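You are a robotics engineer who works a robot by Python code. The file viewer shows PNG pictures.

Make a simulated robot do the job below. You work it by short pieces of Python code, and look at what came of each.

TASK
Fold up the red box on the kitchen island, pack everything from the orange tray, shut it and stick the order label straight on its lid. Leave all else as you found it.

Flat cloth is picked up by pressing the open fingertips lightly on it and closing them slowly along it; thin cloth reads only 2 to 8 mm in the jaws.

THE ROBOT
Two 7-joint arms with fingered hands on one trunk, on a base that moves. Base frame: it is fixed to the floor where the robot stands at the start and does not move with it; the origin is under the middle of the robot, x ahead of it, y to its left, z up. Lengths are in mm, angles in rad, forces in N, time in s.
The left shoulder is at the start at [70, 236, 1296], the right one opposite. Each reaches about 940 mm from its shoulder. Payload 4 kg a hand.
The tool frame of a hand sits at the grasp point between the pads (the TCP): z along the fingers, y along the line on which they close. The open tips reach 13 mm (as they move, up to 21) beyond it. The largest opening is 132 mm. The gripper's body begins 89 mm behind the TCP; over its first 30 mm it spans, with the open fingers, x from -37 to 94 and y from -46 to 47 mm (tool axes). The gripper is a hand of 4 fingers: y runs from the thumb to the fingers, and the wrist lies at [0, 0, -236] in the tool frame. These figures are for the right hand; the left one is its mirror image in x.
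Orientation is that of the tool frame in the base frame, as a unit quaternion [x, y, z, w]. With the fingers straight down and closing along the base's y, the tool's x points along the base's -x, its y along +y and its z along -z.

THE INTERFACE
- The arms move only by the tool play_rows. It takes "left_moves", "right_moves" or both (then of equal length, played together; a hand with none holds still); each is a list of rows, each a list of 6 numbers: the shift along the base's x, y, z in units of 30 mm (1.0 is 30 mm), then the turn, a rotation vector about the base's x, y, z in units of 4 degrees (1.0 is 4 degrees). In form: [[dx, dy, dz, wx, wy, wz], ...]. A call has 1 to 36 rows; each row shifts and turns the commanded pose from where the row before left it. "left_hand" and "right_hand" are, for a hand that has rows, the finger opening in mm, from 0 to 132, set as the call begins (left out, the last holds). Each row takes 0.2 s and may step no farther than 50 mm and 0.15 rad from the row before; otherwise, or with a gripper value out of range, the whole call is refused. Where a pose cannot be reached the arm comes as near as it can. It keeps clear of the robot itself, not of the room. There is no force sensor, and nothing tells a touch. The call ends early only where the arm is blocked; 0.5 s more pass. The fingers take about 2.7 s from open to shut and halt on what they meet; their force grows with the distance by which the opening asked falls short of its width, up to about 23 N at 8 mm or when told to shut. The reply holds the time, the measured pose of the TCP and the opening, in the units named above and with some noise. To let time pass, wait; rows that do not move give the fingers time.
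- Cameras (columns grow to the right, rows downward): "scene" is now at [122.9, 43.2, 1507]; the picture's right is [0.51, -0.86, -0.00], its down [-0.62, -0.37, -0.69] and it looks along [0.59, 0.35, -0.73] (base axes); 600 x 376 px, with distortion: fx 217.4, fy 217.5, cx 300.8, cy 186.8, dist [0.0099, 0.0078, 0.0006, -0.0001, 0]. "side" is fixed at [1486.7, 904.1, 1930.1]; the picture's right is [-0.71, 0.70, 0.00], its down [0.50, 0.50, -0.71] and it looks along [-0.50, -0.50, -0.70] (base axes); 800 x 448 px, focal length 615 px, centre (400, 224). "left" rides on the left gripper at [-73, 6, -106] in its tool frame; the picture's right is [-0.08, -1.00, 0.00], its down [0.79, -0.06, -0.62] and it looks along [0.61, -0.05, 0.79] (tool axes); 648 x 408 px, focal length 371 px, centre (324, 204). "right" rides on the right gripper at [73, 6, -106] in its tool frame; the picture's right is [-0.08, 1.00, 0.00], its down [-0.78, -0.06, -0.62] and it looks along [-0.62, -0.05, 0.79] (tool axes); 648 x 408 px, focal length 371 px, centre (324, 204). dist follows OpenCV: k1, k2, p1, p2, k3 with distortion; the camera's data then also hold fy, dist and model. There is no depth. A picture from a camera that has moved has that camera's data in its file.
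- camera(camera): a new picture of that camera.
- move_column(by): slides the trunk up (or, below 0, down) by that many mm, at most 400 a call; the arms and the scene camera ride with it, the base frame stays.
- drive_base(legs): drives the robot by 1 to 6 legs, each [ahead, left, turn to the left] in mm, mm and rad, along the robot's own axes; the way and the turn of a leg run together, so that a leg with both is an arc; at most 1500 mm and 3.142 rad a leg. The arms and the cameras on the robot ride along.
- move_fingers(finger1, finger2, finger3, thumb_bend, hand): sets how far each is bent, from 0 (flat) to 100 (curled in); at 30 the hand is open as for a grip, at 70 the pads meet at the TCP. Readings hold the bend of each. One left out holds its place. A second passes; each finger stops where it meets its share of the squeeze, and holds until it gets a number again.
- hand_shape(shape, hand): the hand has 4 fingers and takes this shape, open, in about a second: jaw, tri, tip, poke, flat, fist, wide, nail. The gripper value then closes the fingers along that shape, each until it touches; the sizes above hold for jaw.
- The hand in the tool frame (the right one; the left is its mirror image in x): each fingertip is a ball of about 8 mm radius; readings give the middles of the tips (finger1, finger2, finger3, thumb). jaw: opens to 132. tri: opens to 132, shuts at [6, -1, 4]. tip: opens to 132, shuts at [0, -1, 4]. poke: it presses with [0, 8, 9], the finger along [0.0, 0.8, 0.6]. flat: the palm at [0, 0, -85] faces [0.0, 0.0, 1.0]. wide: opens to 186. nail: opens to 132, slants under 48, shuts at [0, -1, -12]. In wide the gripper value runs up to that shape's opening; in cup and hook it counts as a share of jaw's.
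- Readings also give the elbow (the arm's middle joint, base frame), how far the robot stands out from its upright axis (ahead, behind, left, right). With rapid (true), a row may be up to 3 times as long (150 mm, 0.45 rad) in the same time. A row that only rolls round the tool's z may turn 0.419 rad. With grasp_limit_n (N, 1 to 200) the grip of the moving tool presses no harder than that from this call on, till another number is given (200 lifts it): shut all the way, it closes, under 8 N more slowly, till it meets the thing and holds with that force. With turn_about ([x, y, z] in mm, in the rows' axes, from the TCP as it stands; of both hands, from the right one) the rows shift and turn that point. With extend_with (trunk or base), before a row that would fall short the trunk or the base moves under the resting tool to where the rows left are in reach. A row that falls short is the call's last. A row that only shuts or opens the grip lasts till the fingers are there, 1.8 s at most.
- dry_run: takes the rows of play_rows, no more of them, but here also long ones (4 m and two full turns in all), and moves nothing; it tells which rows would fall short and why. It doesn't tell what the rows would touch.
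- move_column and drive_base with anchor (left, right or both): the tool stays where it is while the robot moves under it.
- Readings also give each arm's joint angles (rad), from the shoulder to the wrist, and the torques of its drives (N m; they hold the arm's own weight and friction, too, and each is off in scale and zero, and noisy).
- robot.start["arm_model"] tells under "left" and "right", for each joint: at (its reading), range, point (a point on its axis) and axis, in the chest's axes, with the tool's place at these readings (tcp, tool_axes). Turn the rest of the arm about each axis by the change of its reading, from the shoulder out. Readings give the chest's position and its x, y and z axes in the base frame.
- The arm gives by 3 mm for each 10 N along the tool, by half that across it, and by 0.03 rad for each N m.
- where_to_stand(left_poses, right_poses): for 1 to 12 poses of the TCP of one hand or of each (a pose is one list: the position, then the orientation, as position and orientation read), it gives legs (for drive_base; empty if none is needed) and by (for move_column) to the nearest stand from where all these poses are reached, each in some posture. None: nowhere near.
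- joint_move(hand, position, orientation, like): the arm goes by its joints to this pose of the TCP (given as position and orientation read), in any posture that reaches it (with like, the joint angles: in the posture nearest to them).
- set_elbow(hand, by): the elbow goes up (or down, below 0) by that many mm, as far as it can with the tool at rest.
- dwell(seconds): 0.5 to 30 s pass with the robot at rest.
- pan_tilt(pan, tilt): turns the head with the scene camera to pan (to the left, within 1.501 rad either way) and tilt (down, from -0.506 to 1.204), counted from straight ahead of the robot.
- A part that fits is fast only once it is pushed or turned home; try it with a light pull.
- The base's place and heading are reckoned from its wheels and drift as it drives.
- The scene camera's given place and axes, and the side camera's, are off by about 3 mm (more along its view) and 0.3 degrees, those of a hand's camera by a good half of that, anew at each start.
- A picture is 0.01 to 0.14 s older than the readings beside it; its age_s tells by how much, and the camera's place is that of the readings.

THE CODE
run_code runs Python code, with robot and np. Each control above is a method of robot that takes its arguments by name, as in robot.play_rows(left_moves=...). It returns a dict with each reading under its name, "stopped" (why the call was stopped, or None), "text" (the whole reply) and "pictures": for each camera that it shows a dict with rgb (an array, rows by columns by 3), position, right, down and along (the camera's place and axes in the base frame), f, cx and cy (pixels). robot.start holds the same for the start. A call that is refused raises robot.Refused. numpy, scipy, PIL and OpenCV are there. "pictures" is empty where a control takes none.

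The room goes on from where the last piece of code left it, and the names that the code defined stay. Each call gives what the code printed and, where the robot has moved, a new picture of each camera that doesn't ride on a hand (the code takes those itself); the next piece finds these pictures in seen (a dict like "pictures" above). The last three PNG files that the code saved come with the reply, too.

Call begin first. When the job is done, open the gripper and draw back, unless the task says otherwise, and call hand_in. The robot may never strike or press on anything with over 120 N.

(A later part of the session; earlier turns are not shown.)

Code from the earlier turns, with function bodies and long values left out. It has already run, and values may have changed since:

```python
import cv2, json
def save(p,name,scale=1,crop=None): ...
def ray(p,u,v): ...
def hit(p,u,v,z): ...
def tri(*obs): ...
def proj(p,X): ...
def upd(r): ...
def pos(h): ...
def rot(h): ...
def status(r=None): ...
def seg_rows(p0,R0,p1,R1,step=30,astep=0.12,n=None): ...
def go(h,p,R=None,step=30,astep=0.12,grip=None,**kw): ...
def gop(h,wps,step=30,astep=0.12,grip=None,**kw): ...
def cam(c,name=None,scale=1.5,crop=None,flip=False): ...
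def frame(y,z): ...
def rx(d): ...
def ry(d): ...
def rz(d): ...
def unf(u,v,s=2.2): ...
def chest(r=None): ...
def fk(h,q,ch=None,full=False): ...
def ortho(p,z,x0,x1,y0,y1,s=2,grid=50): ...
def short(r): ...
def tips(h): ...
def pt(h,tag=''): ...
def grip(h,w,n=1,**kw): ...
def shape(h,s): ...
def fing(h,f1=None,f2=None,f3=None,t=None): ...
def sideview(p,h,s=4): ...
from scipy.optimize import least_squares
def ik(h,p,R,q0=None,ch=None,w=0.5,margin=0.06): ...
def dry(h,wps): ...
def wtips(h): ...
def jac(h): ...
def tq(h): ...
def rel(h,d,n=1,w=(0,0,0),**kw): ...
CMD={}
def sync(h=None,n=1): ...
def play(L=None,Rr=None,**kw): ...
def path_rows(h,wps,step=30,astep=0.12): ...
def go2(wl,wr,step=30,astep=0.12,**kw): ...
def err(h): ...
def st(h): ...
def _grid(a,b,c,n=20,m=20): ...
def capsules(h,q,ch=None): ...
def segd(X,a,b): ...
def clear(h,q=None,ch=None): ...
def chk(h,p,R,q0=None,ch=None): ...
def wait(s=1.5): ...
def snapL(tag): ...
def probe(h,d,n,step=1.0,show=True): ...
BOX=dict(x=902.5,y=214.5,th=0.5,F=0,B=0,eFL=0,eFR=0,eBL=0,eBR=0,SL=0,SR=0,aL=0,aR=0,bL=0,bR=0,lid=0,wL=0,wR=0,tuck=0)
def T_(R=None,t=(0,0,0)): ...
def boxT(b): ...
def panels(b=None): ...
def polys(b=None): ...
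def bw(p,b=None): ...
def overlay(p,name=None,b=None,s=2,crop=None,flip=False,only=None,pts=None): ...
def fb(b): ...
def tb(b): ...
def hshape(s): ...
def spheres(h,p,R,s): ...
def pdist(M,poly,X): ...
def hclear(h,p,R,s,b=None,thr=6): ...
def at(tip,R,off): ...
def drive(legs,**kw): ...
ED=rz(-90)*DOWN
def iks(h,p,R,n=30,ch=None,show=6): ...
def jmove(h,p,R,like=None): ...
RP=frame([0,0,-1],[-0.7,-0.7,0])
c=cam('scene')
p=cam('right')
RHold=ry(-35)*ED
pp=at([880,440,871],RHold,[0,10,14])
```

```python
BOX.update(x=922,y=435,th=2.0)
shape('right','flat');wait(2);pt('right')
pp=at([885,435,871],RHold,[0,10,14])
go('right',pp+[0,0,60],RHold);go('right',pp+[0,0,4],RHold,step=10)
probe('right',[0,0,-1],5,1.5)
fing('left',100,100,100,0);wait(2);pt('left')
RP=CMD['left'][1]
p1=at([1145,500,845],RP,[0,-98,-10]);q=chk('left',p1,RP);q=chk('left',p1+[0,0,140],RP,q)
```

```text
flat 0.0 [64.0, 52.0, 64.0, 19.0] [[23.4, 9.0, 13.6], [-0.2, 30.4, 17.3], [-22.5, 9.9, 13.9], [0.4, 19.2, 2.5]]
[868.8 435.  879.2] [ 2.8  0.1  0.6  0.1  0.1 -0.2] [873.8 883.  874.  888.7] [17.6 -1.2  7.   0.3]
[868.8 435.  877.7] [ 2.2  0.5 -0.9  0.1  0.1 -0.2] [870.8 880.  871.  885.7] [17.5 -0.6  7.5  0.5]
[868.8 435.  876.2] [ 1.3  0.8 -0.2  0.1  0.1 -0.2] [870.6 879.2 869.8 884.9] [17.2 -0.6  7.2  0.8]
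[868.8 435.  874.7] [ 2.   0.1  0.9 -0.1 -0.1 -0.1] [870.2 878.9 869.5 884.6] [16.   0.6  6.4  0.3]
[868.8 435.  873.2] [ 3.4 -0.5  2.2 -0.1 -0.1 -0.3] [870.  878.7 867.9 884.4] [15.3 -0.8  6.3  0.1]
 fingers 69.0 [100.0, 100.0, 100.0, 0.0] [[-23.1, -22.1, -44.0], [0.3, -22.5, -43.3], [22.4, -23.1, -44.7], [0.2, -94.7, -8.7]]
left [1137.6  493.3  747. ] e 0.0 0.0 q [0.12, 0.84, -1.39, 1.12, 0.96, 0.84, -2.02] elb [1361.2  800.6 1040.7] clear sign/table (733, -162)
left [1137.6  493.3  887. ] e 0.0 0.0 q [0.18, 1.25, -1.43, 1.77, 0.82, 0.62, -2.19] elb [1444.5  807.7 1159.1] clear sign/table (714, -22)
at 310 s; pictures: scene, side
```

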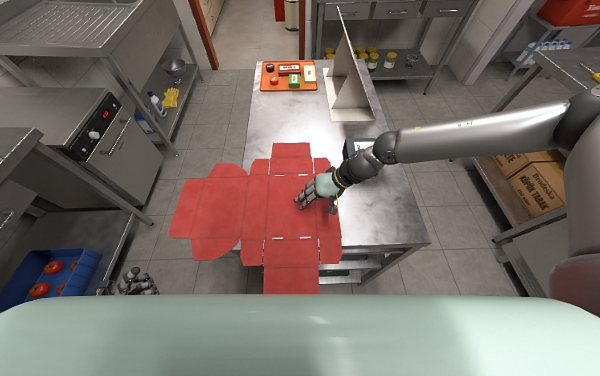

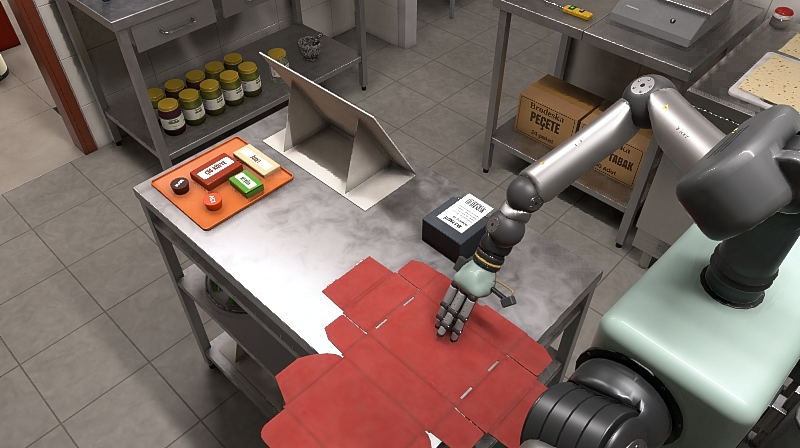

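```python
rel('right',[0,0,-1.5])
gop('left',[([1270,665,745],None),(p1-[0,0,3],None)],step=25);st('left')
rel('left',[0,0,60],8);st('left');st('right')
c=cam('scene');overlay(c,'c1.png',dict(BOX,B=21),s=3,crop=(120,80,450,310))
rel('left',[0,0,80],10);st('left');st('right')
c=cam('scene');overlay(c,'c2.png',dict(BOX,B=45),s=3,crop=(120,80,450,310))
rel('left',[0,0,-90],10)
c=cam('scene');overlay(c,'c3.png',dict(BOX,B=25),s=3,crop=(120,80,450,310))
```

```text
left [1138.   493.3  743.9] err [ 0.4 -0.  -0.1  0.2  0.1 -0.1] w 69.1 q [0.1, 0.83, -1.36, 1.12, 0.94, 0.86, -2.04] elb [1360.4, 799.5, 1036.8] tips [[1186.2, 505.4, 766.0], [1170.0, 522.4, 766.5], [1156.3, 539.8, 767.1], [1144.5, 498.9, 838.6]]
left [1139.   494.5  805.3] err [ 1.4  1.2  1.3  0.1 -0.1 -0.1] w 68.0 q [0.15, 1.03, -1.44, 1.44, 0.9, 0.72, -2.12] elb [1408.0, 801.9, 1094.7] tips [[1187.1, 506.7, 827.5], [1171.0, 523.6, 827.9], [1157.2, 541.0, 828.5], [1143.7, 498.7, 898.2]]
right [871.7 434.3 877.2] err [ 2.9 -0.7  5.5 -0.5 -0.3 -0.3] w 126.0 q [1.61, 0.64, -2.17, 1.91, -0.42, 0.06, 1.2] elb [469.9, 531.4, 1286.7] tips [[888.0, 456.7, 870.4], [906.5, 433.9, 880.7], [885.7, 411.1, 870.6], [888.8, 434.7, 886.3]]
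left [1137.3  493.9  884.8] err [-0.3  0.6  0.8 -0.   0.3  0. ] w 67.5 q [0.19, 1.25, -1.45, 1.76, 0.83, 0.62, -2.19] elb [1443.5, 806.5, 1159.4] tips [[1185.6, 506.2, 906.6], [1169.4, 523.1, 907.1], [1155.6, 540.5, 907.8], [1141.4, 497.1, 975.8]]
right [871.8 434.2 877.1] err [ 3.  -0.8  5.4 -0.3 -0.4 -0.2] w 126.0 q [1.61, 0.64, -2.17, 1.9, -0.43, 0.07, 1.2] elb [469.5, 534.1, 1285.8] tips [[888.0, 456.6, 870.5], [906.6, 433.9, 880.6], [887.5, 411.4, 871.0], [888.9, 434.6, 886.2]]
at 323 s; pictures: scene, side, c1.png, c2.png, c3.png
```

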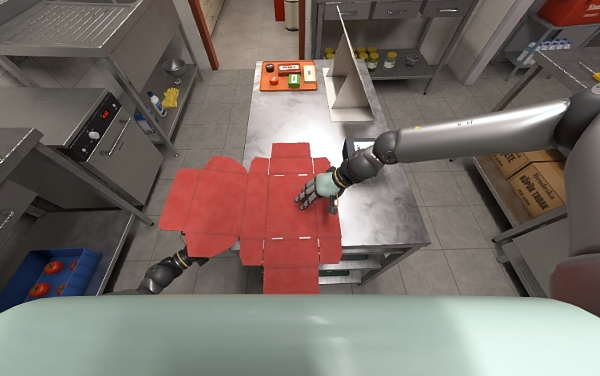

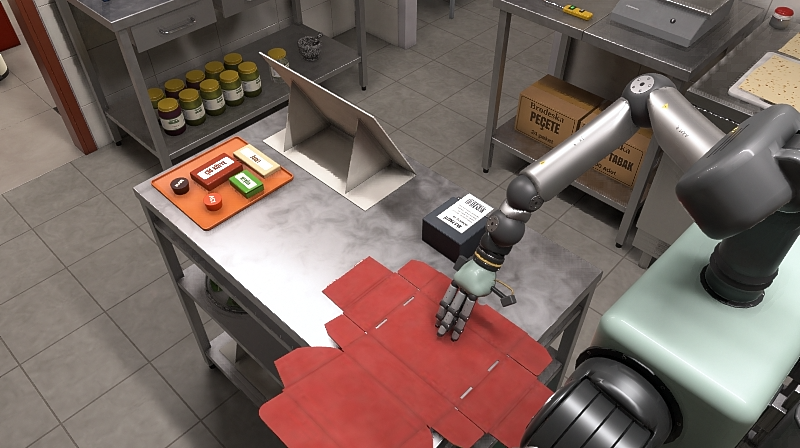

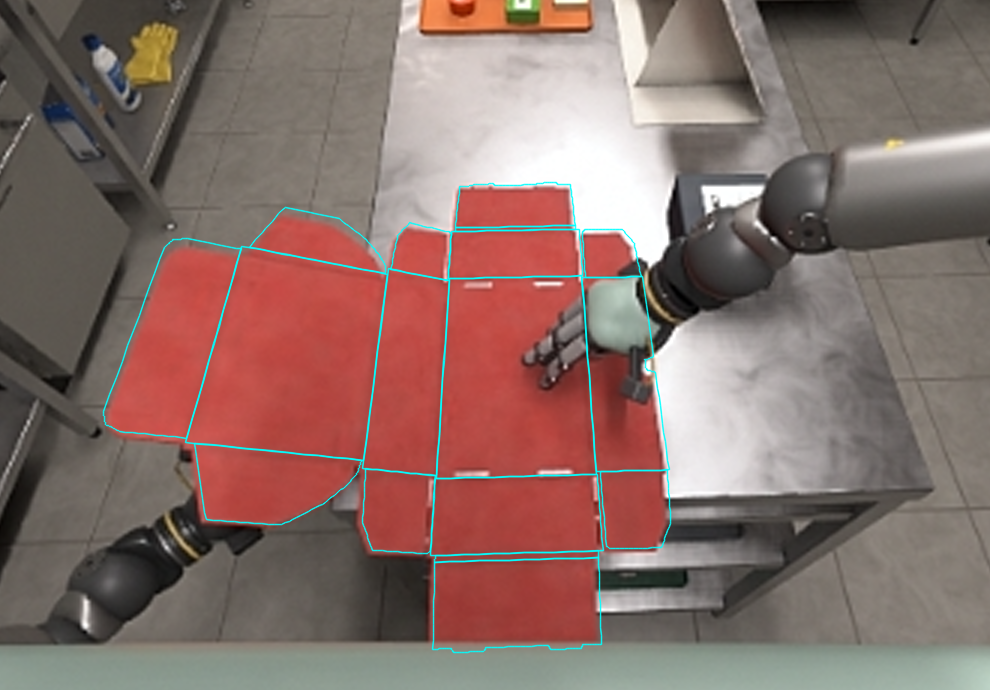

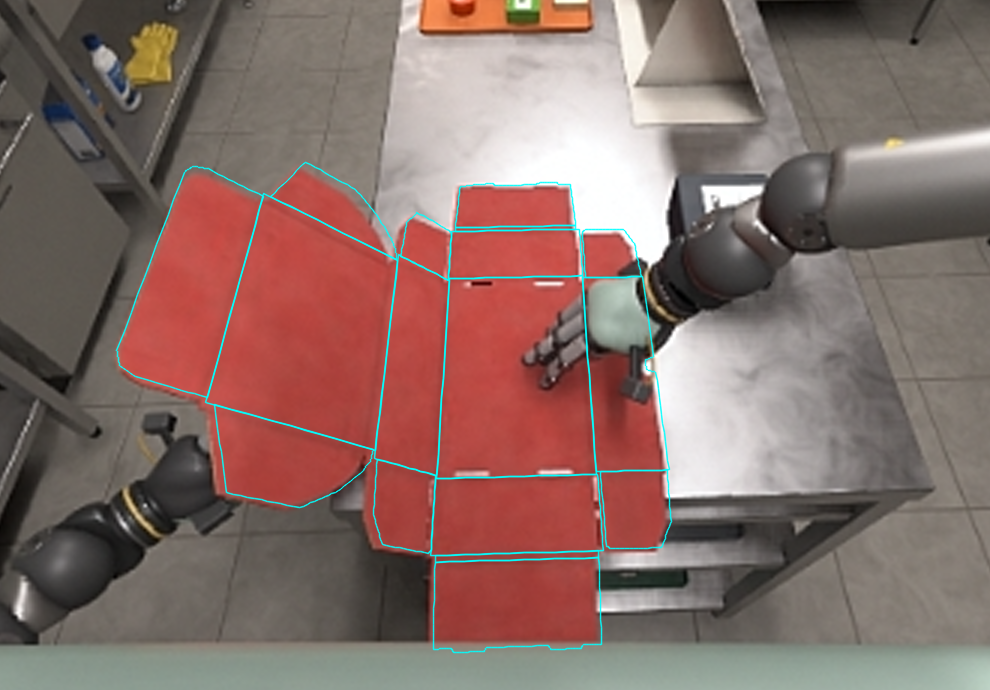

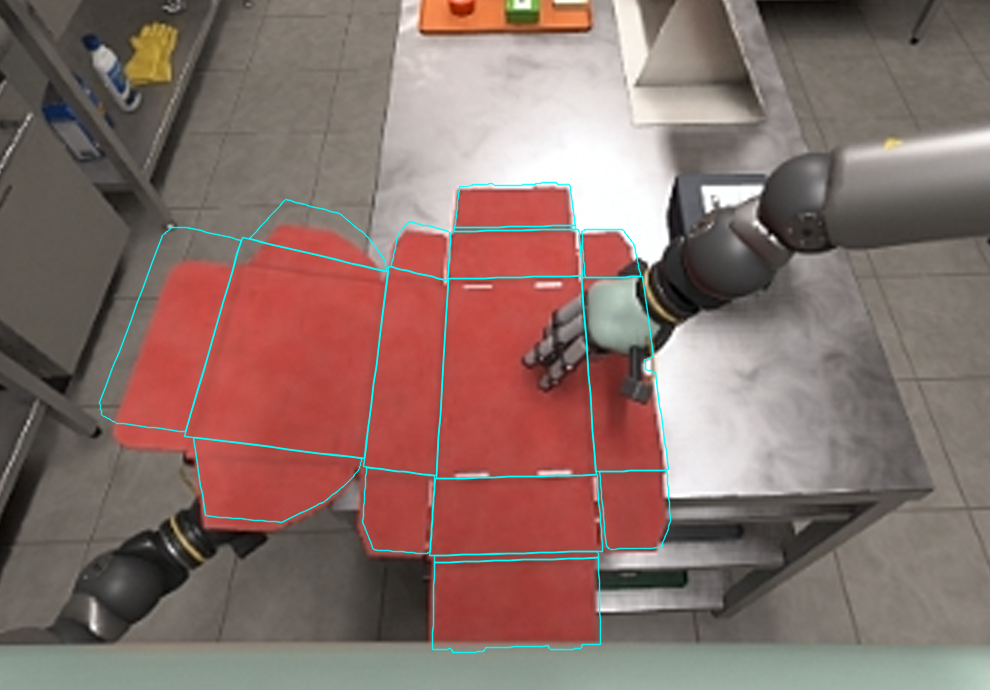

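```python
rel('left',[0,0,-55],6);wait(1)
c=cam('scene');overlay(c,'c3.png',dict(BOX,B=0),s=3,crop=(120,80,450,310))
overlay(cam('side'),'s.png',dict(BOX,x=924,y=446),s=3,crop=(220,230,600,448))
```

```text
at 326 s; pictures: scene, side, c3.png, s.png
```

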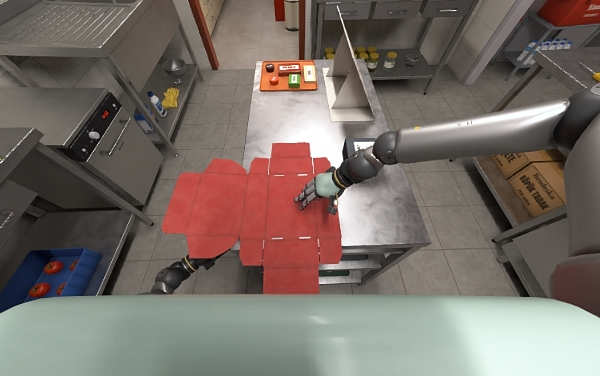

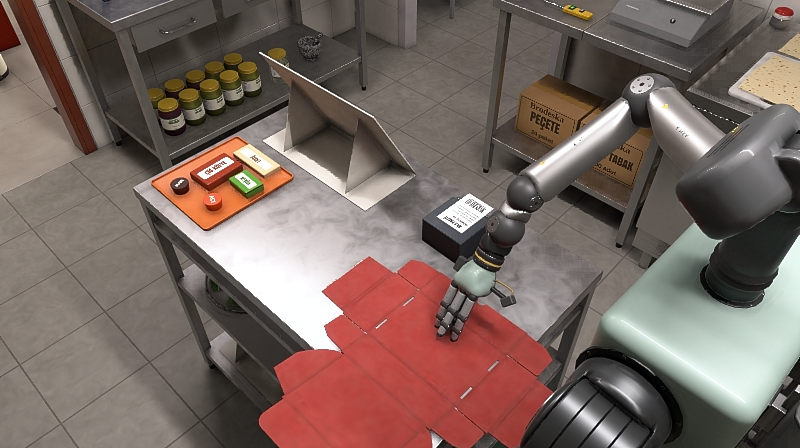

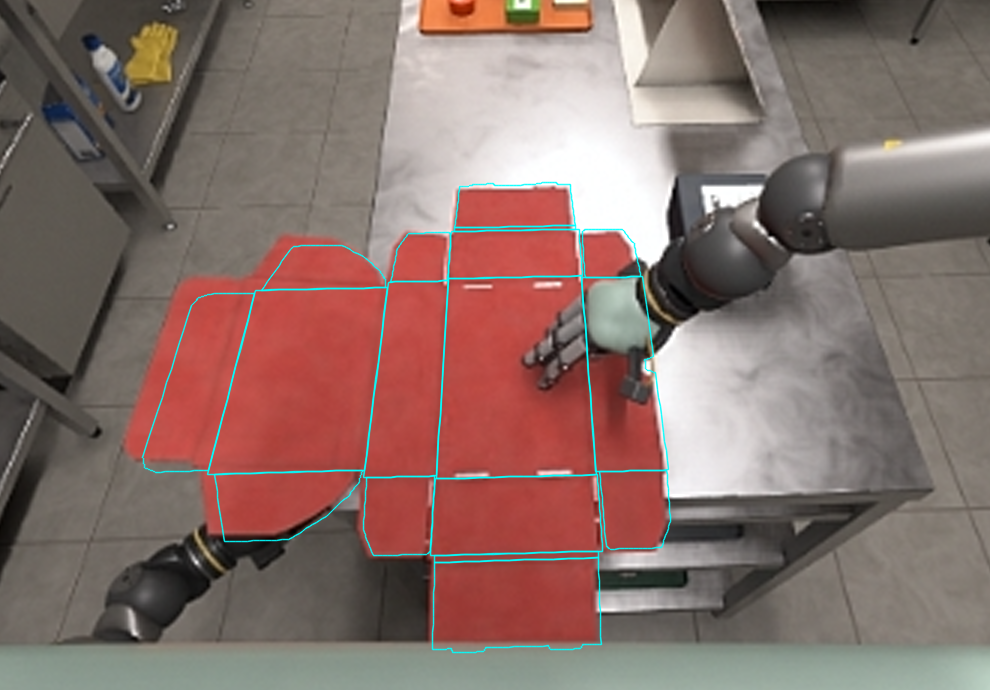

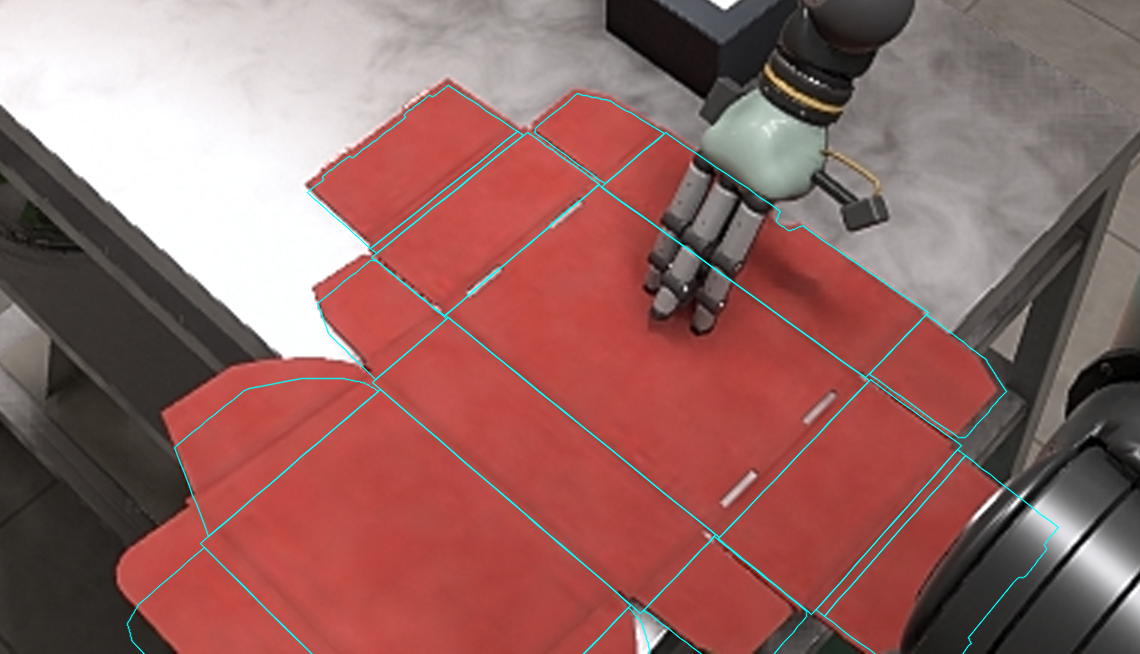

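```python
def redmask(p):
    im=p['rgb'].astype(float);r,g,b=im[...,0],im[...,1],im[...,2]
    return ((r>1.55*g)&(r>1.55*b)&(r>45)&(g<1.35*b+8)).astype(np.uint8)
def redpts(p,b,margin=40,step=2):
    m=redmask(p);m=cv2.morphologyEx(m,cv2.MORPH_OPEN,np.ones((2,2),np.uint8),anchor=(0,0)) if False else m
    cs,_=cv2.findContours(m,cv2.RETR_LIST,cv2.CHAIN_APPROX_NONE);out=[]
    ms=cv2.GaussianBlur(m.astype(np.float32),(0,0),1.5);gx=cv2.Sobel(ms,cv2.CV_32F,1,0);gy=cv2.Sobel(ms,cv2.CV_32F,0,1)
    for c in cs:
        if len(c)<60: continue
        c=c[::step,0];H,W=m.shape;c=c[(c[:,0]>1)&(c[:,1]>1)&(c[:,0]<W-2)&(c[:,1]<H-2)]
        g=np.stack([gx[c[:,1],c[:,0]],gy[c[:,1],c[:,0]]],1);g/=np.linalg.norm(g,axis=1)[:,None]+1e-9
        out.append(c+0.5-0.4*g)
    return np.vstack(out)
def segs2d(p,b):
    A=[];B=[]
    for X in polys(b).values(): A.append(X);B.append(np.roll(X,-1,0))
    A=np.vstack(A);B=np.vstack(B);o=np.array(p['position']);al=np.array(p['along']);da=(A-o)@al;db=(B-o)@al
    ok=(da>20)|(db>20);A,B,da,db=A[ok],B[ok],da[ok],db[ok]
    A2=np.where((da<20)[:,None],A+(B-A)*((20-da)/(db-da+1e-9))[:,None],A);B2=np.where((db<20)[:,None],B+(A-B)*((20-db)/(da-db+1e-9))[:,None],B)
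    return proj(p,A2),proj(p,B2)
def cham(p,pts,b):
    A,B=segs2d(p,b);d=B-A;t=np.clip(((pts[:,None]-A)*d).sum(2)/((d*d).sum(1)+1e-9),0,1)
    return np.linalg.norm(pts[:,None]-A-t[...,None]*d,axis=2).min(1)
def fit(ps,keys,b=None,scan=None,sig=1.5,verbose=True):
    b=dict(b or BOX);ps=ps if isinstance(ps,list) else[ps];P=[redpts(p,b) for p in ps]
    P=[x[cham(p,x,b)<90] for p,x in zip(ps,P)];P=[x[::max(1,len(x)//500)] for x in P]
    def res(b): return np.concatenate([cham(p,x,b) for p,x in zip(ps,P)])
    def cost(b,s): d=res(b);return (d*d/(d*d+s*s)).sum()
    for k,rng in(scan or{}).items(): b[k]=float(min(rng,key=lambda v:cost(dict(b,**{k:v}),3)))
    for s in(3*sig,sig):
        x0=np.array([b[k] for k in keys],float)
        def f(x):
            d=res(dict(b,**dict(zip(keys,x0+x-100))));return np.r_[d/np.sqrt(d*d+s*s),0.01*(x-100)]
        r=least_squares(f,np.full(len(keys),100.),diff_step=2e-3,max_nfev=25);b.update({k:round(float(v),1) for k,v in zip(keys,x0+r.x-100)})
    if verbose: print({k:b[k] for k in keys},'inl',round(float((res(b)<sig).mean()),2))
    return b
b=fit(c,['x','y','th','B','lid'],scan={'B':range(0,30,2)});overlay(c,'c3.png',b,s=3,crop=(120,80,450,310))
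def fl(yaw,pitch): # hand pointing horizontally, yaw from -x toward -y, pitched down; fingers on top
    z=np.array([-np.cos(np.radians(yaw))*np.cos(np.radians(pitch)),-np.sin(np.radians(yaw))*np.cos(np.radians(pitch)),-np.sin(np.radians(pitch))]);return frame([0,0,1],z)
q=[0.1,0.9,-1.3,1.3,0.9,0.8,1.0];PATH=[]
for ang,rad,pitch in[(-3,135,-12),(15,130,-10),(40,120,0),(65,110,10),(90,100,20),(115,95,25),(135,95,30)]:
    bb=dict(BOX,B=ang);M=panels(bb)['B'][0];tip=(M@[rad,40,-9,1])[:3];R=fl(30,pitch);pp=at(tip,R,[0,33,16]);q=chk('left',pp,R,q);print('   ',hclear('left',pp,R,'flat',bb));PATH.append((pp,R))
R=ry(-45)*ED;pp=at([912,435,871],R,[0,10,14]);chk('right',pp,R);print(hclear('right',pp,R,'flat',dict(BOX,B=135,lid=8),thr=30))
```

```text
{'x': 925.6, 'y': 438.5, 'th': 1.8, 'B': 5.2, 'lid': 2.4} inl 0.69
left [1141.9  486.8  810.3] e 0.0 0.0 q [0.07, 0.81, -1.08, 1.07, 0.82, 1.26, 1.17] elb [1354.8  803.5 1035.5] clear sign/table (718, -148)
    lid:f21:0 lid:f22:-1 lid:f2tip:-2 table:f12:-46 table:f1tip:-46
left [1136.6  487.2  851.7] e 0.0 0.0 q [0.1, 0.99, -1.19, 1.34, 0.78, 1.08, 1.1] elb [1397.6  803.6 1081.7] clear sign/table (713, -98)
    lid:f21:6 lid:f22:1 lid:f2tip:-2 table:f12:-5 table:f1tip:-5
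left [1111.6  489.2  899.2] e 0.0 0.0 q [0.19, 1.26, -1.27, 1.75, 0.52, 0.77, 0.89] elb [1443.9  802.7 1162.6] clear sign/table (687, -10)
    lid:f22:2 lid:f2tip:-2
left [1073.3  490.4  928.2] e 0.0 0.0 q [0.27, 1.38, -1.26, 2.03, 0.3, 0.47, 0.81] elb [1458.1  803.1 1205. ] clear sign/table (647, 38)
    lid:f1tip:4 lid:f22:4 lid:f2tip:-1
left [1031.8  491.2  936.5] e 0.0 0.0 q [0.36, 1.38, -1.23, 2.2, 0.08, 0.17, 0.81] elb [1458.7  795.1 1210.4] clear sign/table (611, 65)
    B:f1tip:1 lid:f12:3 lid:f1tip:-2 lid:f22:5 lid:f2tip:-1
left [992.7 490.9 928.8] e 0.0 0.0 q [0.42, 1.29, -1.22, 2.25, -0.04, -0.04, 0.83] elb [1448.6  777.6 1184.4] clear sign/table (584, 66)
    B:f12:1 B:f1tip:-4 lid:f12:-2 lid:f1tip:-9 lid:f2tip:0
left [965.6 490.8 915. ] e 0.0 0.0 q [0.47, 1.2, -1.23, 2.27, -0.15, -0.2, 0.86] elb [1435.5  758.5 1160.4] clear sign/table (567, 61)
    B:f12:1 B:f1tip:1 B:f3tip:3 lid:f12:-6 lid:f1tip:-5 lid:f2tip:1 lid:f3tip:4
right [895.  435.  873.8] e 0.0 0.0 q [1.51, 0.66, -2.15, 1.85, -0.27, 0.14, 1.12] elb [ 462.8  538.9 1257.6] clear sign/table (350, 43)
floor:f11:19 floor:f12:6 floor:f1tip:0 floor:f22:22 floor:f2tip:16 floor:f31:19 floor:f32:6 floor:f3tip:0 floor:th1:24 floor:th2:21 floor:thtip:19 B:f21:27 B:f22:23 B:f2tip:23 lid:f10:14 lid:f11:29 lid:f20:11 lid:f21:16 lid:f22:20 lid:f2tip:23 lid:f30:15 lid:palm:0 lid:cam:23 tuck:palm:-5 tuck:cam:29 table:f11:21 table:f12:8 table:f1tip:2 table:f22:24 table:f2tip:18 table:f31:21 table:f32:8 table:f3tip:2 table:th1:26 table:th2:23 table:thtip:21
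at 326 s; pictures: c3.png
```

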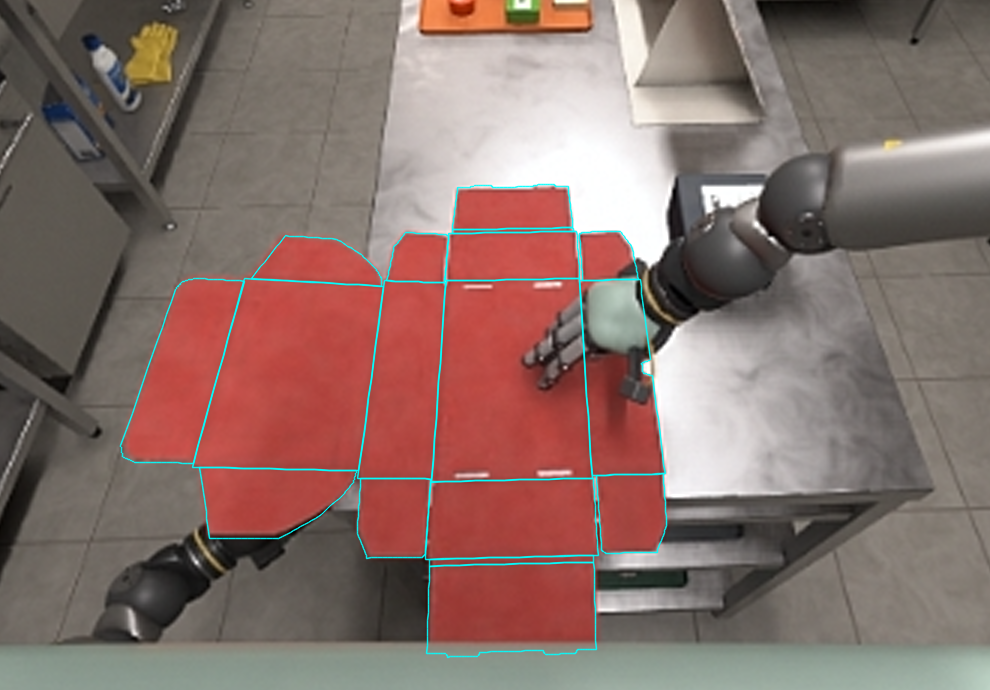

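```python
BOX.update(B=5,lid=2)
rel('right',[0,0,25],2)
RH=ry(-45)*ED;pp=at([912,435,871],RH,[0,9.5,14]);go('right',pp+[-2,0,20],RH);go('right',pp+[-2,0,-5],RH,step=6);st('right')
go('left',[1290,560,760],None,step=25)
shape('left','flat');wait(1)
R0=CMD['left'][1];R1=fl(35,-5)
# roll about the tool axis
gop('left',[([1290,560,770],R0*rz(90)),([1290,560,780],R0*rz(175)),([1280,550,790],R1)],astep=0.14);st('left');pt('left')
def fpose(ang,rad,pitch,yaw=22,v=40):
    bb=dict(BOX,B=ang);M=panels(bb)['B'][0];tip=(M@[rad,v,-9,1])[:3];R=fl(yaw,pitch);return at(tip,R,[0,33,16]),R
W=[fpose(-3,155,-10),fpose(15,150,-8),fpose(30,140,-4),fpose(45,125,0),fpose(65,112,8)]
gop('left',W,step=12);st('left');st('right')
c=cam('scene');b=fit(c,['B','lid'],dict(BOX,x=925.6,y=438.5),scan={'B':range(30,90,3)});overlay(c,'c1.png',b,s=3,crop=(120,60,450,310))
```

```text
right [895.3 435.7 871.4] err [ 1.9  0.7  2.2 -0.3 -0.3 -0. ] w 0.0 q [1.48, 0.67, -2.14, 1.85, -0.26, 0.13, 1.1] elb [459.0, 540.6, 1259.2] tips [[914.2, 458.5, 868.2], [929.0, 435.5, 880.9], [912.3, 412.6, 869.0], [910.6, 436.1, 883.3]]
!! left hand out of reach, approached as far as the arm can: row 14 (row 14: joint 5, 7 at its end (1 is at the shoulder); short by 2.0 mm and 0.087 rad)
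STOPPED: None
Traceback (most recent call last):
  File "code35", line 9, in <module>
    gop('left',[([1290,560,770],R0*rz(90)),([1290,560,780],R0*rz(175)),([1280,550,790],R1)],astep=0.14);st('left');pt('left')
    ~~~^^^^^^^^^^^^^^^^^^^^^^^^^^^^^^^^^^^^^^^^^^^^^^^^^^^^^^^^^^^^^^^^^^^^^^^^^^^^^^^^^^^^^^^^^^^^^^^^
  File "code3", line 42, in gop
    return play(rows if h=='left' else None,rows if h=='right' else None,**kw)
  File "code14", line 25, in play
    raise RuntimeError('move fell short')
RuntimeError: move fell short
at 337 s; pictures: scene, side
```

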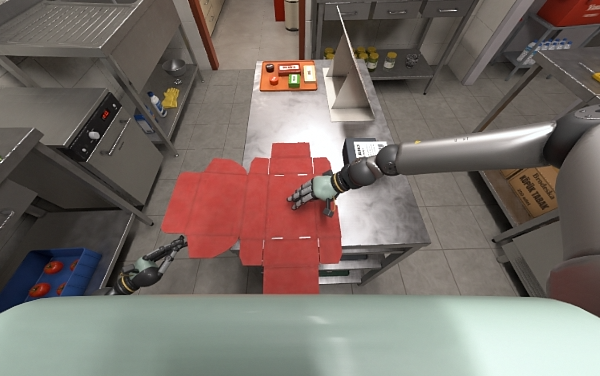

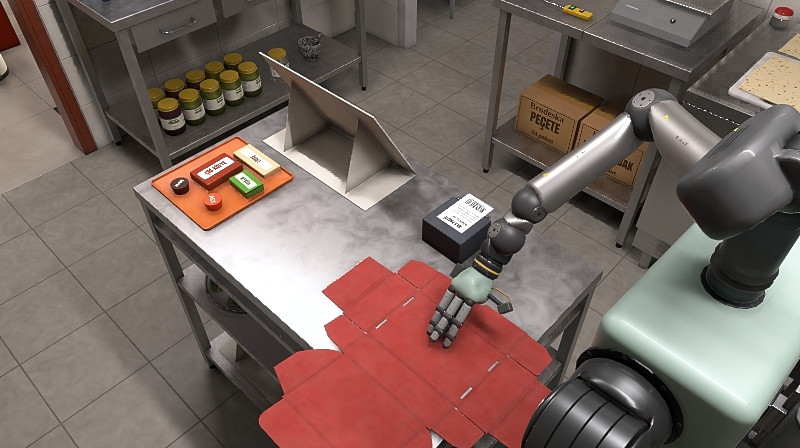

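```python
st('left')
gop('left',[([1290,540,765],R0),([1290,540,765],R0*rz(-90)),([1290,540,775],R0*rz(-175)),([1280,540,790],R1)],astep=0.14);st('left');pt('left')
def fpose(ang,rad,pitch,yaw=22,v=40):
    bb=dict(BOX,B=ang);M=panels(bb)['B'][0];tip=(M@[rad,v,-9,1])[:3];R=fl(yaw,pitch);return at(tip,R,[0,33,16]),R
W=[fpose(-3,155,-10),fpose(15,150,-8),fpose(30,140,-4),fpose(45,125,0),fpose(65,112,8)]
gop('left',W,step=12);st('left');st('right')
c=cam('scene');b=fit(c,['B','lid'],dict(BOX,x=925.6,y=438.5),scan={'B':range(30,90,3)});overlay(c,'c1.png',b,s=3,crop=(120,60,450,310))
```

```text
left [1291.1  560.   770.1] err [0. 0. 0. 0. 0. 0.] w 0.0 q [-0.09, 0.65, -0.7, 0.52, 1.46, 1.58, -3.02] elb [1315.2, 836.9, 1004.4] tips [[1284.0, 547.1, 794.6], [1298.5, 527.7, 775.1], [1288.8, 541.3, 748.6], [1298.5, 545.1, 773.0]]
left [1278.6  540.3  789.6] err [-1.4  0.3 -0.4 -0.4  0.1 -0. ] w 0.0 q [-0.16, 0.92, -0.52, 0.96, -0.49, 1.47, 0.17] elb [1390.9, 843.1, 1068.6] tips [[1254.6, 552.0, 799.7], [1267.6, 532.7, 820.4], [1281.0, 513.6, 799.5], [1276.0, 538.7, 806.2]]
 flat 0.0 [64.0, 52.0, 65.0, 19.0] [[-23.3, 9.0, 13.9], [0.1, 29.4, 16.1], [23.3, 8.5, 14.2], [-0.1, 16.3, 4.5]]
left [1075.5  488.   930.5] err [ 1.   0.7  1.2 -0.2  0.4  0.1] w 0.0 q [-0.36, 1.04, -0.18, 1.93, -0.49, 0.62, 0.53] elb [1417.9, 871.1, 1113.1] tips [[1052.9, 504.0, 937.6], [1057.2, 480.5, 957.5], [1070.2, 460.7, 937.1], [1069.3, 485.6, 946.1]]
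right [896.  436.5 873.2] err [ 2.6  1.5  4.  -0.1 -0.5 -0. ] w 126.0 q [1.49, 0.67, -2.14, 1.86, -0.27, 0.13, 1.11] elb [461.4, 539.6, 1253.1] tips [[912.8, 460.2, 870.3], [929.6, 436.3, 882.8], [911.6, 413.3, 869.0], [911.2, 436.9, 885.1]]
{'B': 64.4, 'lid': 7.6} inl 0.64
at 351 s; pictures: scene, side, c1.png
```

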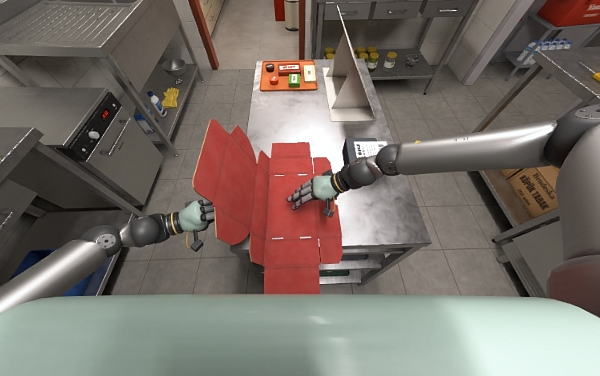

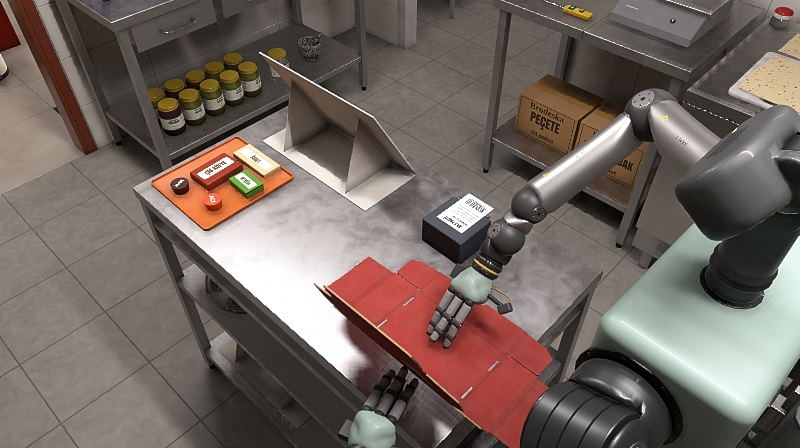

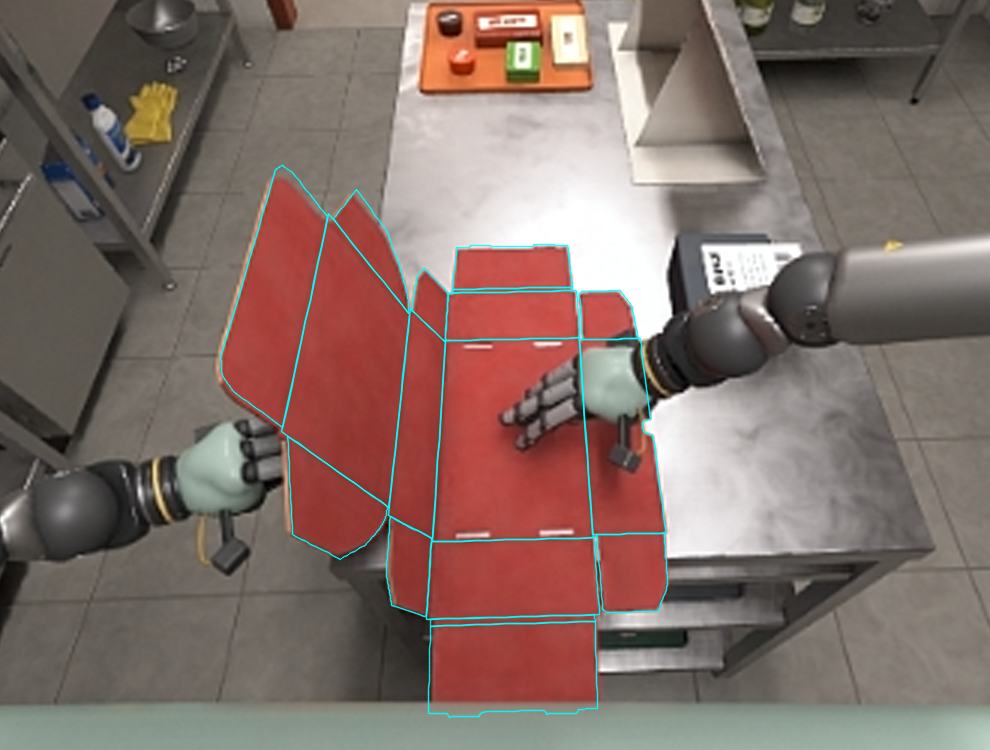

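```python
W=[fpose(80,95,16,15,25),fpose(95,84,24,10,15),fpose(115,80,32,8,10)]
for w,a in zip(W,(80,95,115)): print(hclear('left',w[0],w[1],'flat',dict(BOX,B=a)))
gop('left',W,step=8);st('left');st('right')
SC=dict(x=925.6,y=438.5)
c=cam('scene');b=fit(c,['B','lid'],dict(BOX,**SC),scan={'B':range(90,140,3)});overlay(c,'c1.png',b,s=3,crop=(150,40,450,310))
gop('left',[fpose(95,84,28,8,10),fpose(55,100,25,8,10)],step=8);wait(1)
c=cam('scene');b=fit(c,['B','lid'],dict(BOX,**SC),scan={'B':range(50,120,3)});overlay(c,'c2.png',b,s=3,crop=(150,40,450,310))
wait(10)
c=cam('scene');b=fit(c,['B','lid'],b)
```

```text
lid:f2tip:-0
lid:f2tip:-0
B:f1tip:3 B:f2tip:4 lid:f2tip:0
left [1006.4  452.2  918.7] err [ 0.2  1.  -0.1 -0.4  0.1 -0.1] w 0.0 q [0.3, 0.96, -0.54, 1.94, -0.98, 0.2, 0.63] elb [1399.3, 748.2, 1097.0] tips [[986.8, 473.0, 918.9], [977.5, 448.2, 935.2], [993.2, 426.8, 918.6], [994.4, 450.6, 931.0]]
right [895.8 434.8 872.6] err [ 2.4 -0.2  3.4 -0.1 -0.7  0.1] w 0.0 q [1.49, 0.67, -2.14, 1.86, -0.27, 0.13, 1.11] elb [459.3, 542.3, 1255.7] tips [[911.6, 457.6, 869.1], [929.4, 434.7, 882.3], [911.5, 411.6, 868.5], [911.0, 435.3, 884.6]]
{'B': 122.5, 'lid': -6.7} inl 0.67
{'B': 71.6, 'lid': 0.6} inl 0.63
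{'B': 71.7, 'lid': 0.4} inl 0.55
at 368 s; pictures: scene, side, c1.png, c2.png
```

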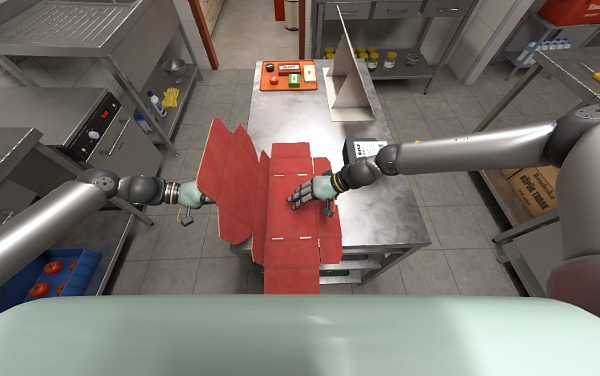

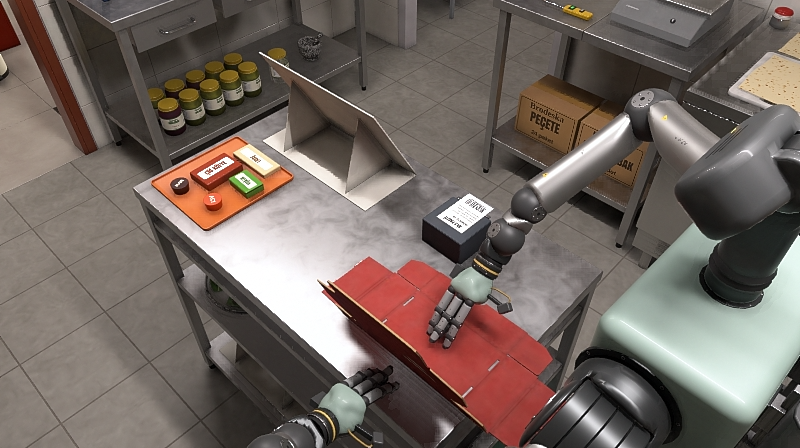

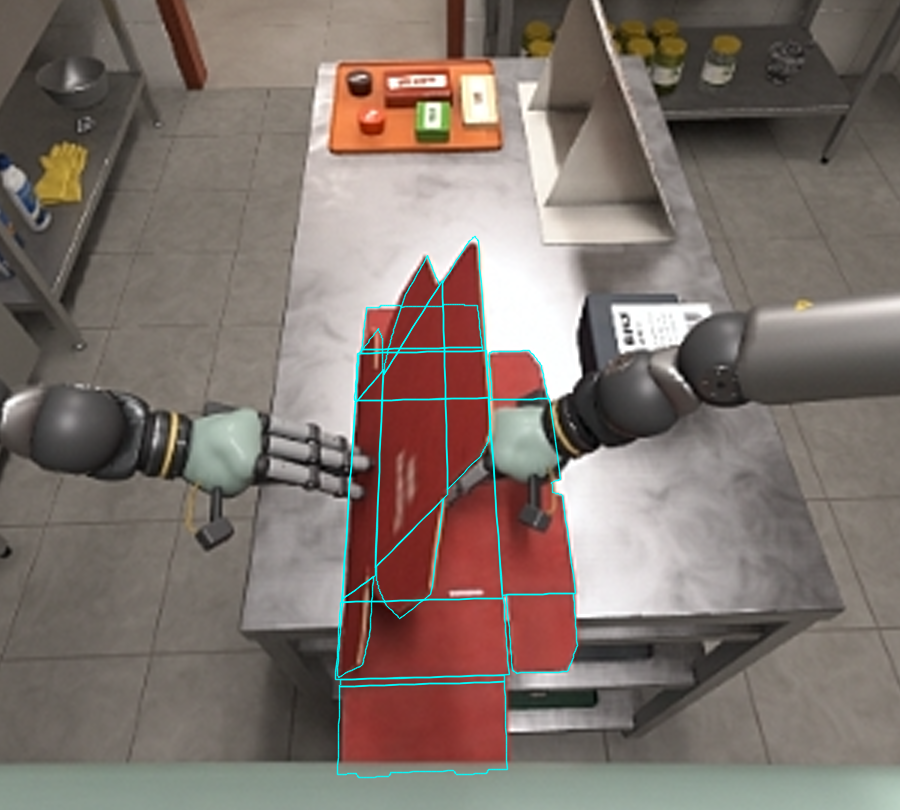

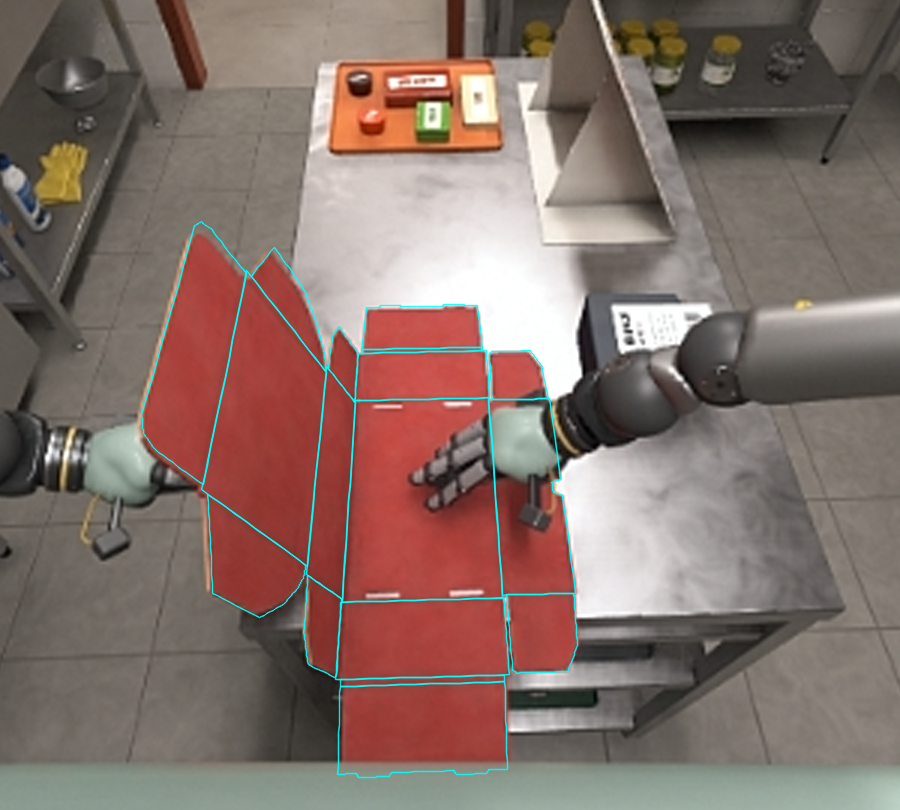

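```python
BOX.update(B=72,lid=0)
def fpose2(ang,rad,pitch,yaw=4,v=0):  # lower fingers on the wall
    bb=dict(BOX,B=ang);M=panels(bb)['B'][0];tip=(M@[rad,v,-9,1])[:3];R=fl(yaw,pitch);return at(tip,R,[0,9,14]),R
W=[fpose2(75,60,30),fpose2(100,56,36),fpose2(118,54,42),fpose2(131,54,46)]
for w,a in zip(W,(75,100,118,131)): print(hclear('left',w[0],w[1],'flat',dict(BOX,B=a)));chk('left',*w)
gop('left',W,step=8);st('left');st('right')
c=cam('scene');b=fit(c,['B','lid'],dict(BOX,**SC),scan={'B':range(110,150,3)});overlay(c,'c1.png',b,s=3,crop=(150,40,450,310))
gop('left',[fpose2(110,54,42),fpose2(90,56,36),fpose2(60,64,30)],step=8);wait(1)
c=cam('scene');b=fit(c,['B','lid'],dict(BOX,**SC),scan={'B':range(50,120,3)});overlay(c,'c2.png',b,s=3,crop=(150,40,450,310))
```

```text
B:f12:2 B:f1tip:-1 B:f22:3 B:f2tip:3 B:f32:4 B:f3tip:0 B:thtip:3 lid:f12:3 lid:f1tip:5 lid:f21:-5 lid:f22:-9 lid:f2tip:2 lid:f32:5 lid:f3tip:5 lid:thtip:-0
left [1042.2  439.8  916.8] e 0.0 0.0 q [0.39, 0.97, -0.58, 1.77, -1.07, 0.37, 0.49] elb [1400.9  732.1 1109.2] clear sign/table (552, 63)
B:f12:4 B:f1tip:-1 B:f22:1 B:f2tip:-1 B:f3tip:0 lid:f22:-7 lid:f2tip:-5
left [1017.2  438.9  919.7] e 0.0 0.0 q [0.45, 0.92, -0.61, 1.84, -1.12, 0.21, 0.59] elb [1391.1  715.1 1104.9] clear sign/table (527, 75)
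B:f12:6 B:f1tip:-1 B:f22:3 B:f2tip:-2 B:f3tip:0 lid:f22:-1 lid:f2tip:-8
left [1000.4  438.3  916.6] e 0.0 0.0 q [0.52, 0.88, -0.66, 1.88, -1.18, 0.07, 0.68] elb [1379.3  695.7 1101.8] clear sign/table (509, 81)
B:f1tip:-1 B:f22:6 B:f2tip:0 B:f3tip:1 lid:f22:3 lid:f2tip:-4
left [989.  437.9 912.5] e 0.0 0.0 q [0.57, 0.83, -0.69, 1.9, -1.23, -0.02, 0.73] elb [1368.6  680.6 1099.3] clear sign/table (498, 83)
left [988.6 439.1 913.9] err [-0.4  1.2  1.4 -0.4  0.2 -0.3] w 125.9 q [0.57, 0.85, -0.7, 1.92, -1.22, -0.01, 0.74] elb [1371.5, 680.8, 1097.6] tips [[971.0, 461.3, 910.1], [956.4, 437.0, 922.9], [974.2, 414.8, 909.8], [973.9, 438.2, 923.0]]
right [896.3 435.3 873. ] err [ 2.9  0.3  3.8 -0.1 -0.5 -0. ] w 125.8 q [1.49, 0.67, -2.14, 1.86, -0.27, 0.13, 1.11] elb [460.5, 540.5, 1257.4] tips [[912.4, 458.8, 869.2], [929.9, 435.1, 882.6], [912.2, 412.0, 869.8], [911.5, 435.7, 884.9]]
{'B': 123.9, 'lid': 13.4} inl 0.6
{'B': 79.5, 'lid': -0.0} inl 0.57
at 375 s; pictures: scene, side, c1.png, c2.png
```

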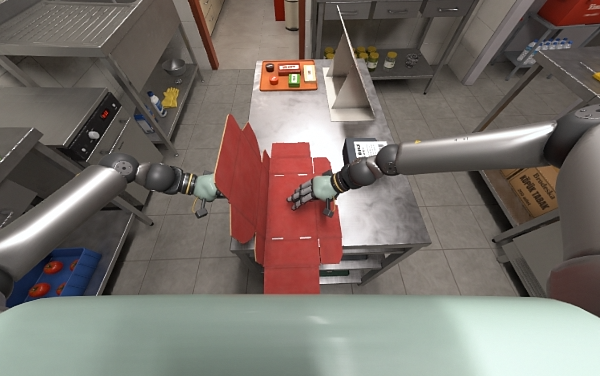

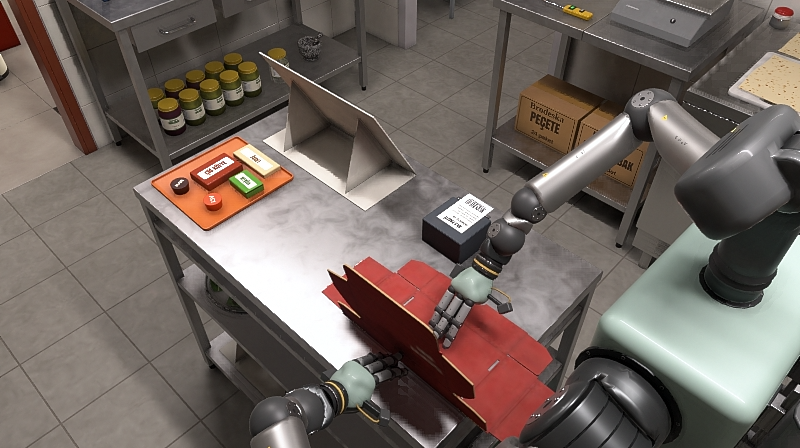

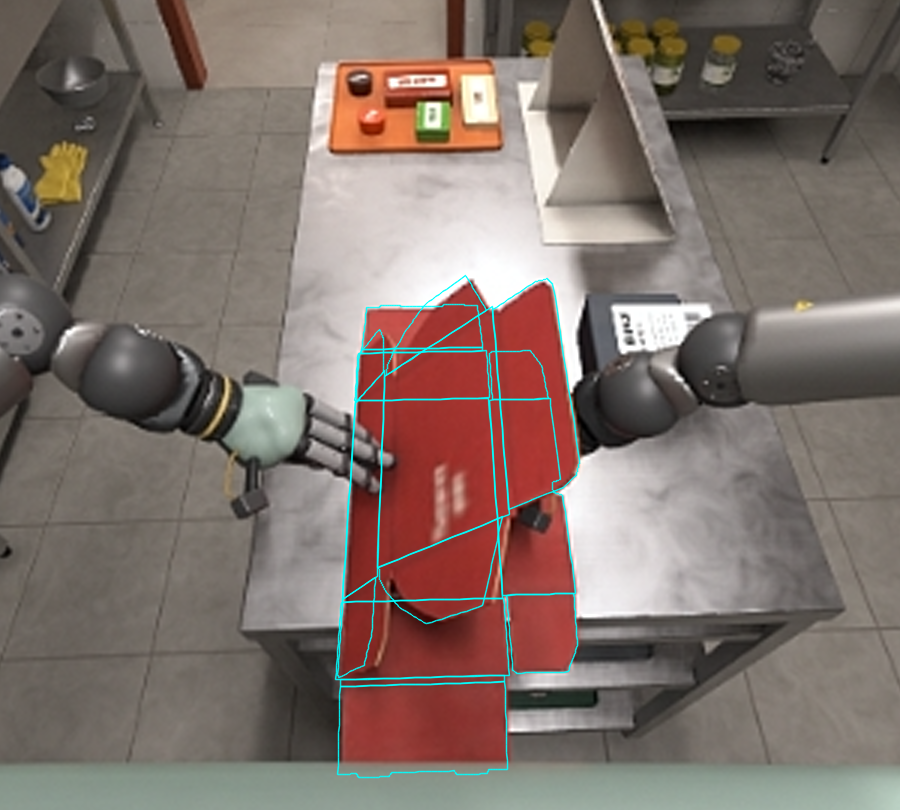

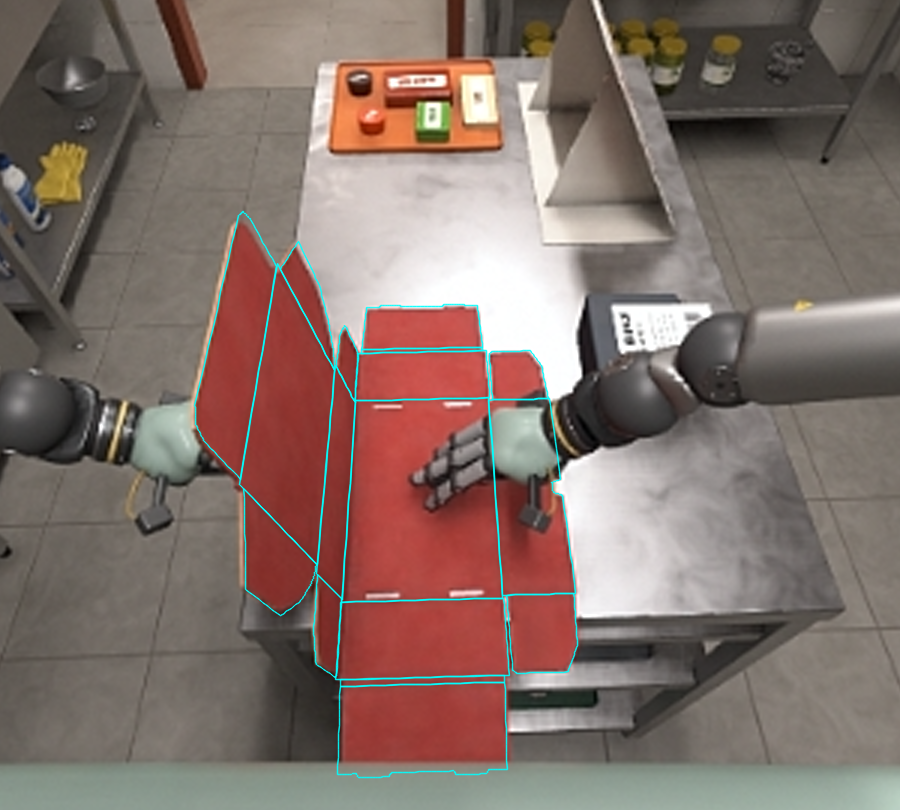

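```python
def measB(name=None):
    c=cam('scene');b=fit(c,['B','lid'],dict(BOX,**SC),scan={'B':range(50,150,3)})
    if name: overlay(c,name,b,s=3,crop=(150,40,450,310))
    return b
gop('left',[fpose2(100,56,36),fpose2(118,54,42),fpose2(131,54,46)],step=8);wait(20)
gop('left',[fpose2(110,54,42),fpose2(90,56,36),fpose2(66,64,30)],step=8);wait(1);measB()
rel('right',[0,0,15],2);rel('right',[-25,0,0],2);rel('right',[0,0,-15],3)
W=[fpose2(100,52,36),fpose2(120,48,44),fpose2(135,48,50),fpose2(146,48,54)]
gop('left',W,step=8);st('left');st('right');measB('c1.png')
gop('left',[fpose2(125,48,46),fpose2(100,52,38),fpose2(68,64,30)],step=8);wait(1);measB('c2.png')
```

```text
{'B': 107.0, 'lid': 5.1} inl 0.4
left [983.3 439.6 906. ] err [ 1.1  2.   3.7 -0.4  0.3 -0. ] w 125.9 q [0.72, 0.83, -0.86, 1.94, -1.25, -0.12, 0.86] elb [1366.6, 647.9, 1116.3] tips [[966.2, 461.7, 900.0], [951.4, 437.3, 910.1], [969.7, 415.3, 899.8], [967.4, 438.3, 913.1]]
right [871.9 434.2 871.9] err [ 3.5 -0.8  2.7  0.1 -0.3 -0. ] w 0.0 q [1.51, 0.73, -2.16, 1.87, -0.28, 0.16, 1.08] elb [441.0, 552.5, 1259.8] tips [[887.8, 457.5, 868.1], [905.6, 434.0, 881.4], [888.1, 411.4, 869.6], [887.2, 434.6, 883.8]]
{'B': 141.3, 'lid': 2.8} inl 0.35
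{'B': 107.4, 'lid': 8.7} inl 0.44
at 411 s; pictures: scene, side, c1.png, c2.png
```

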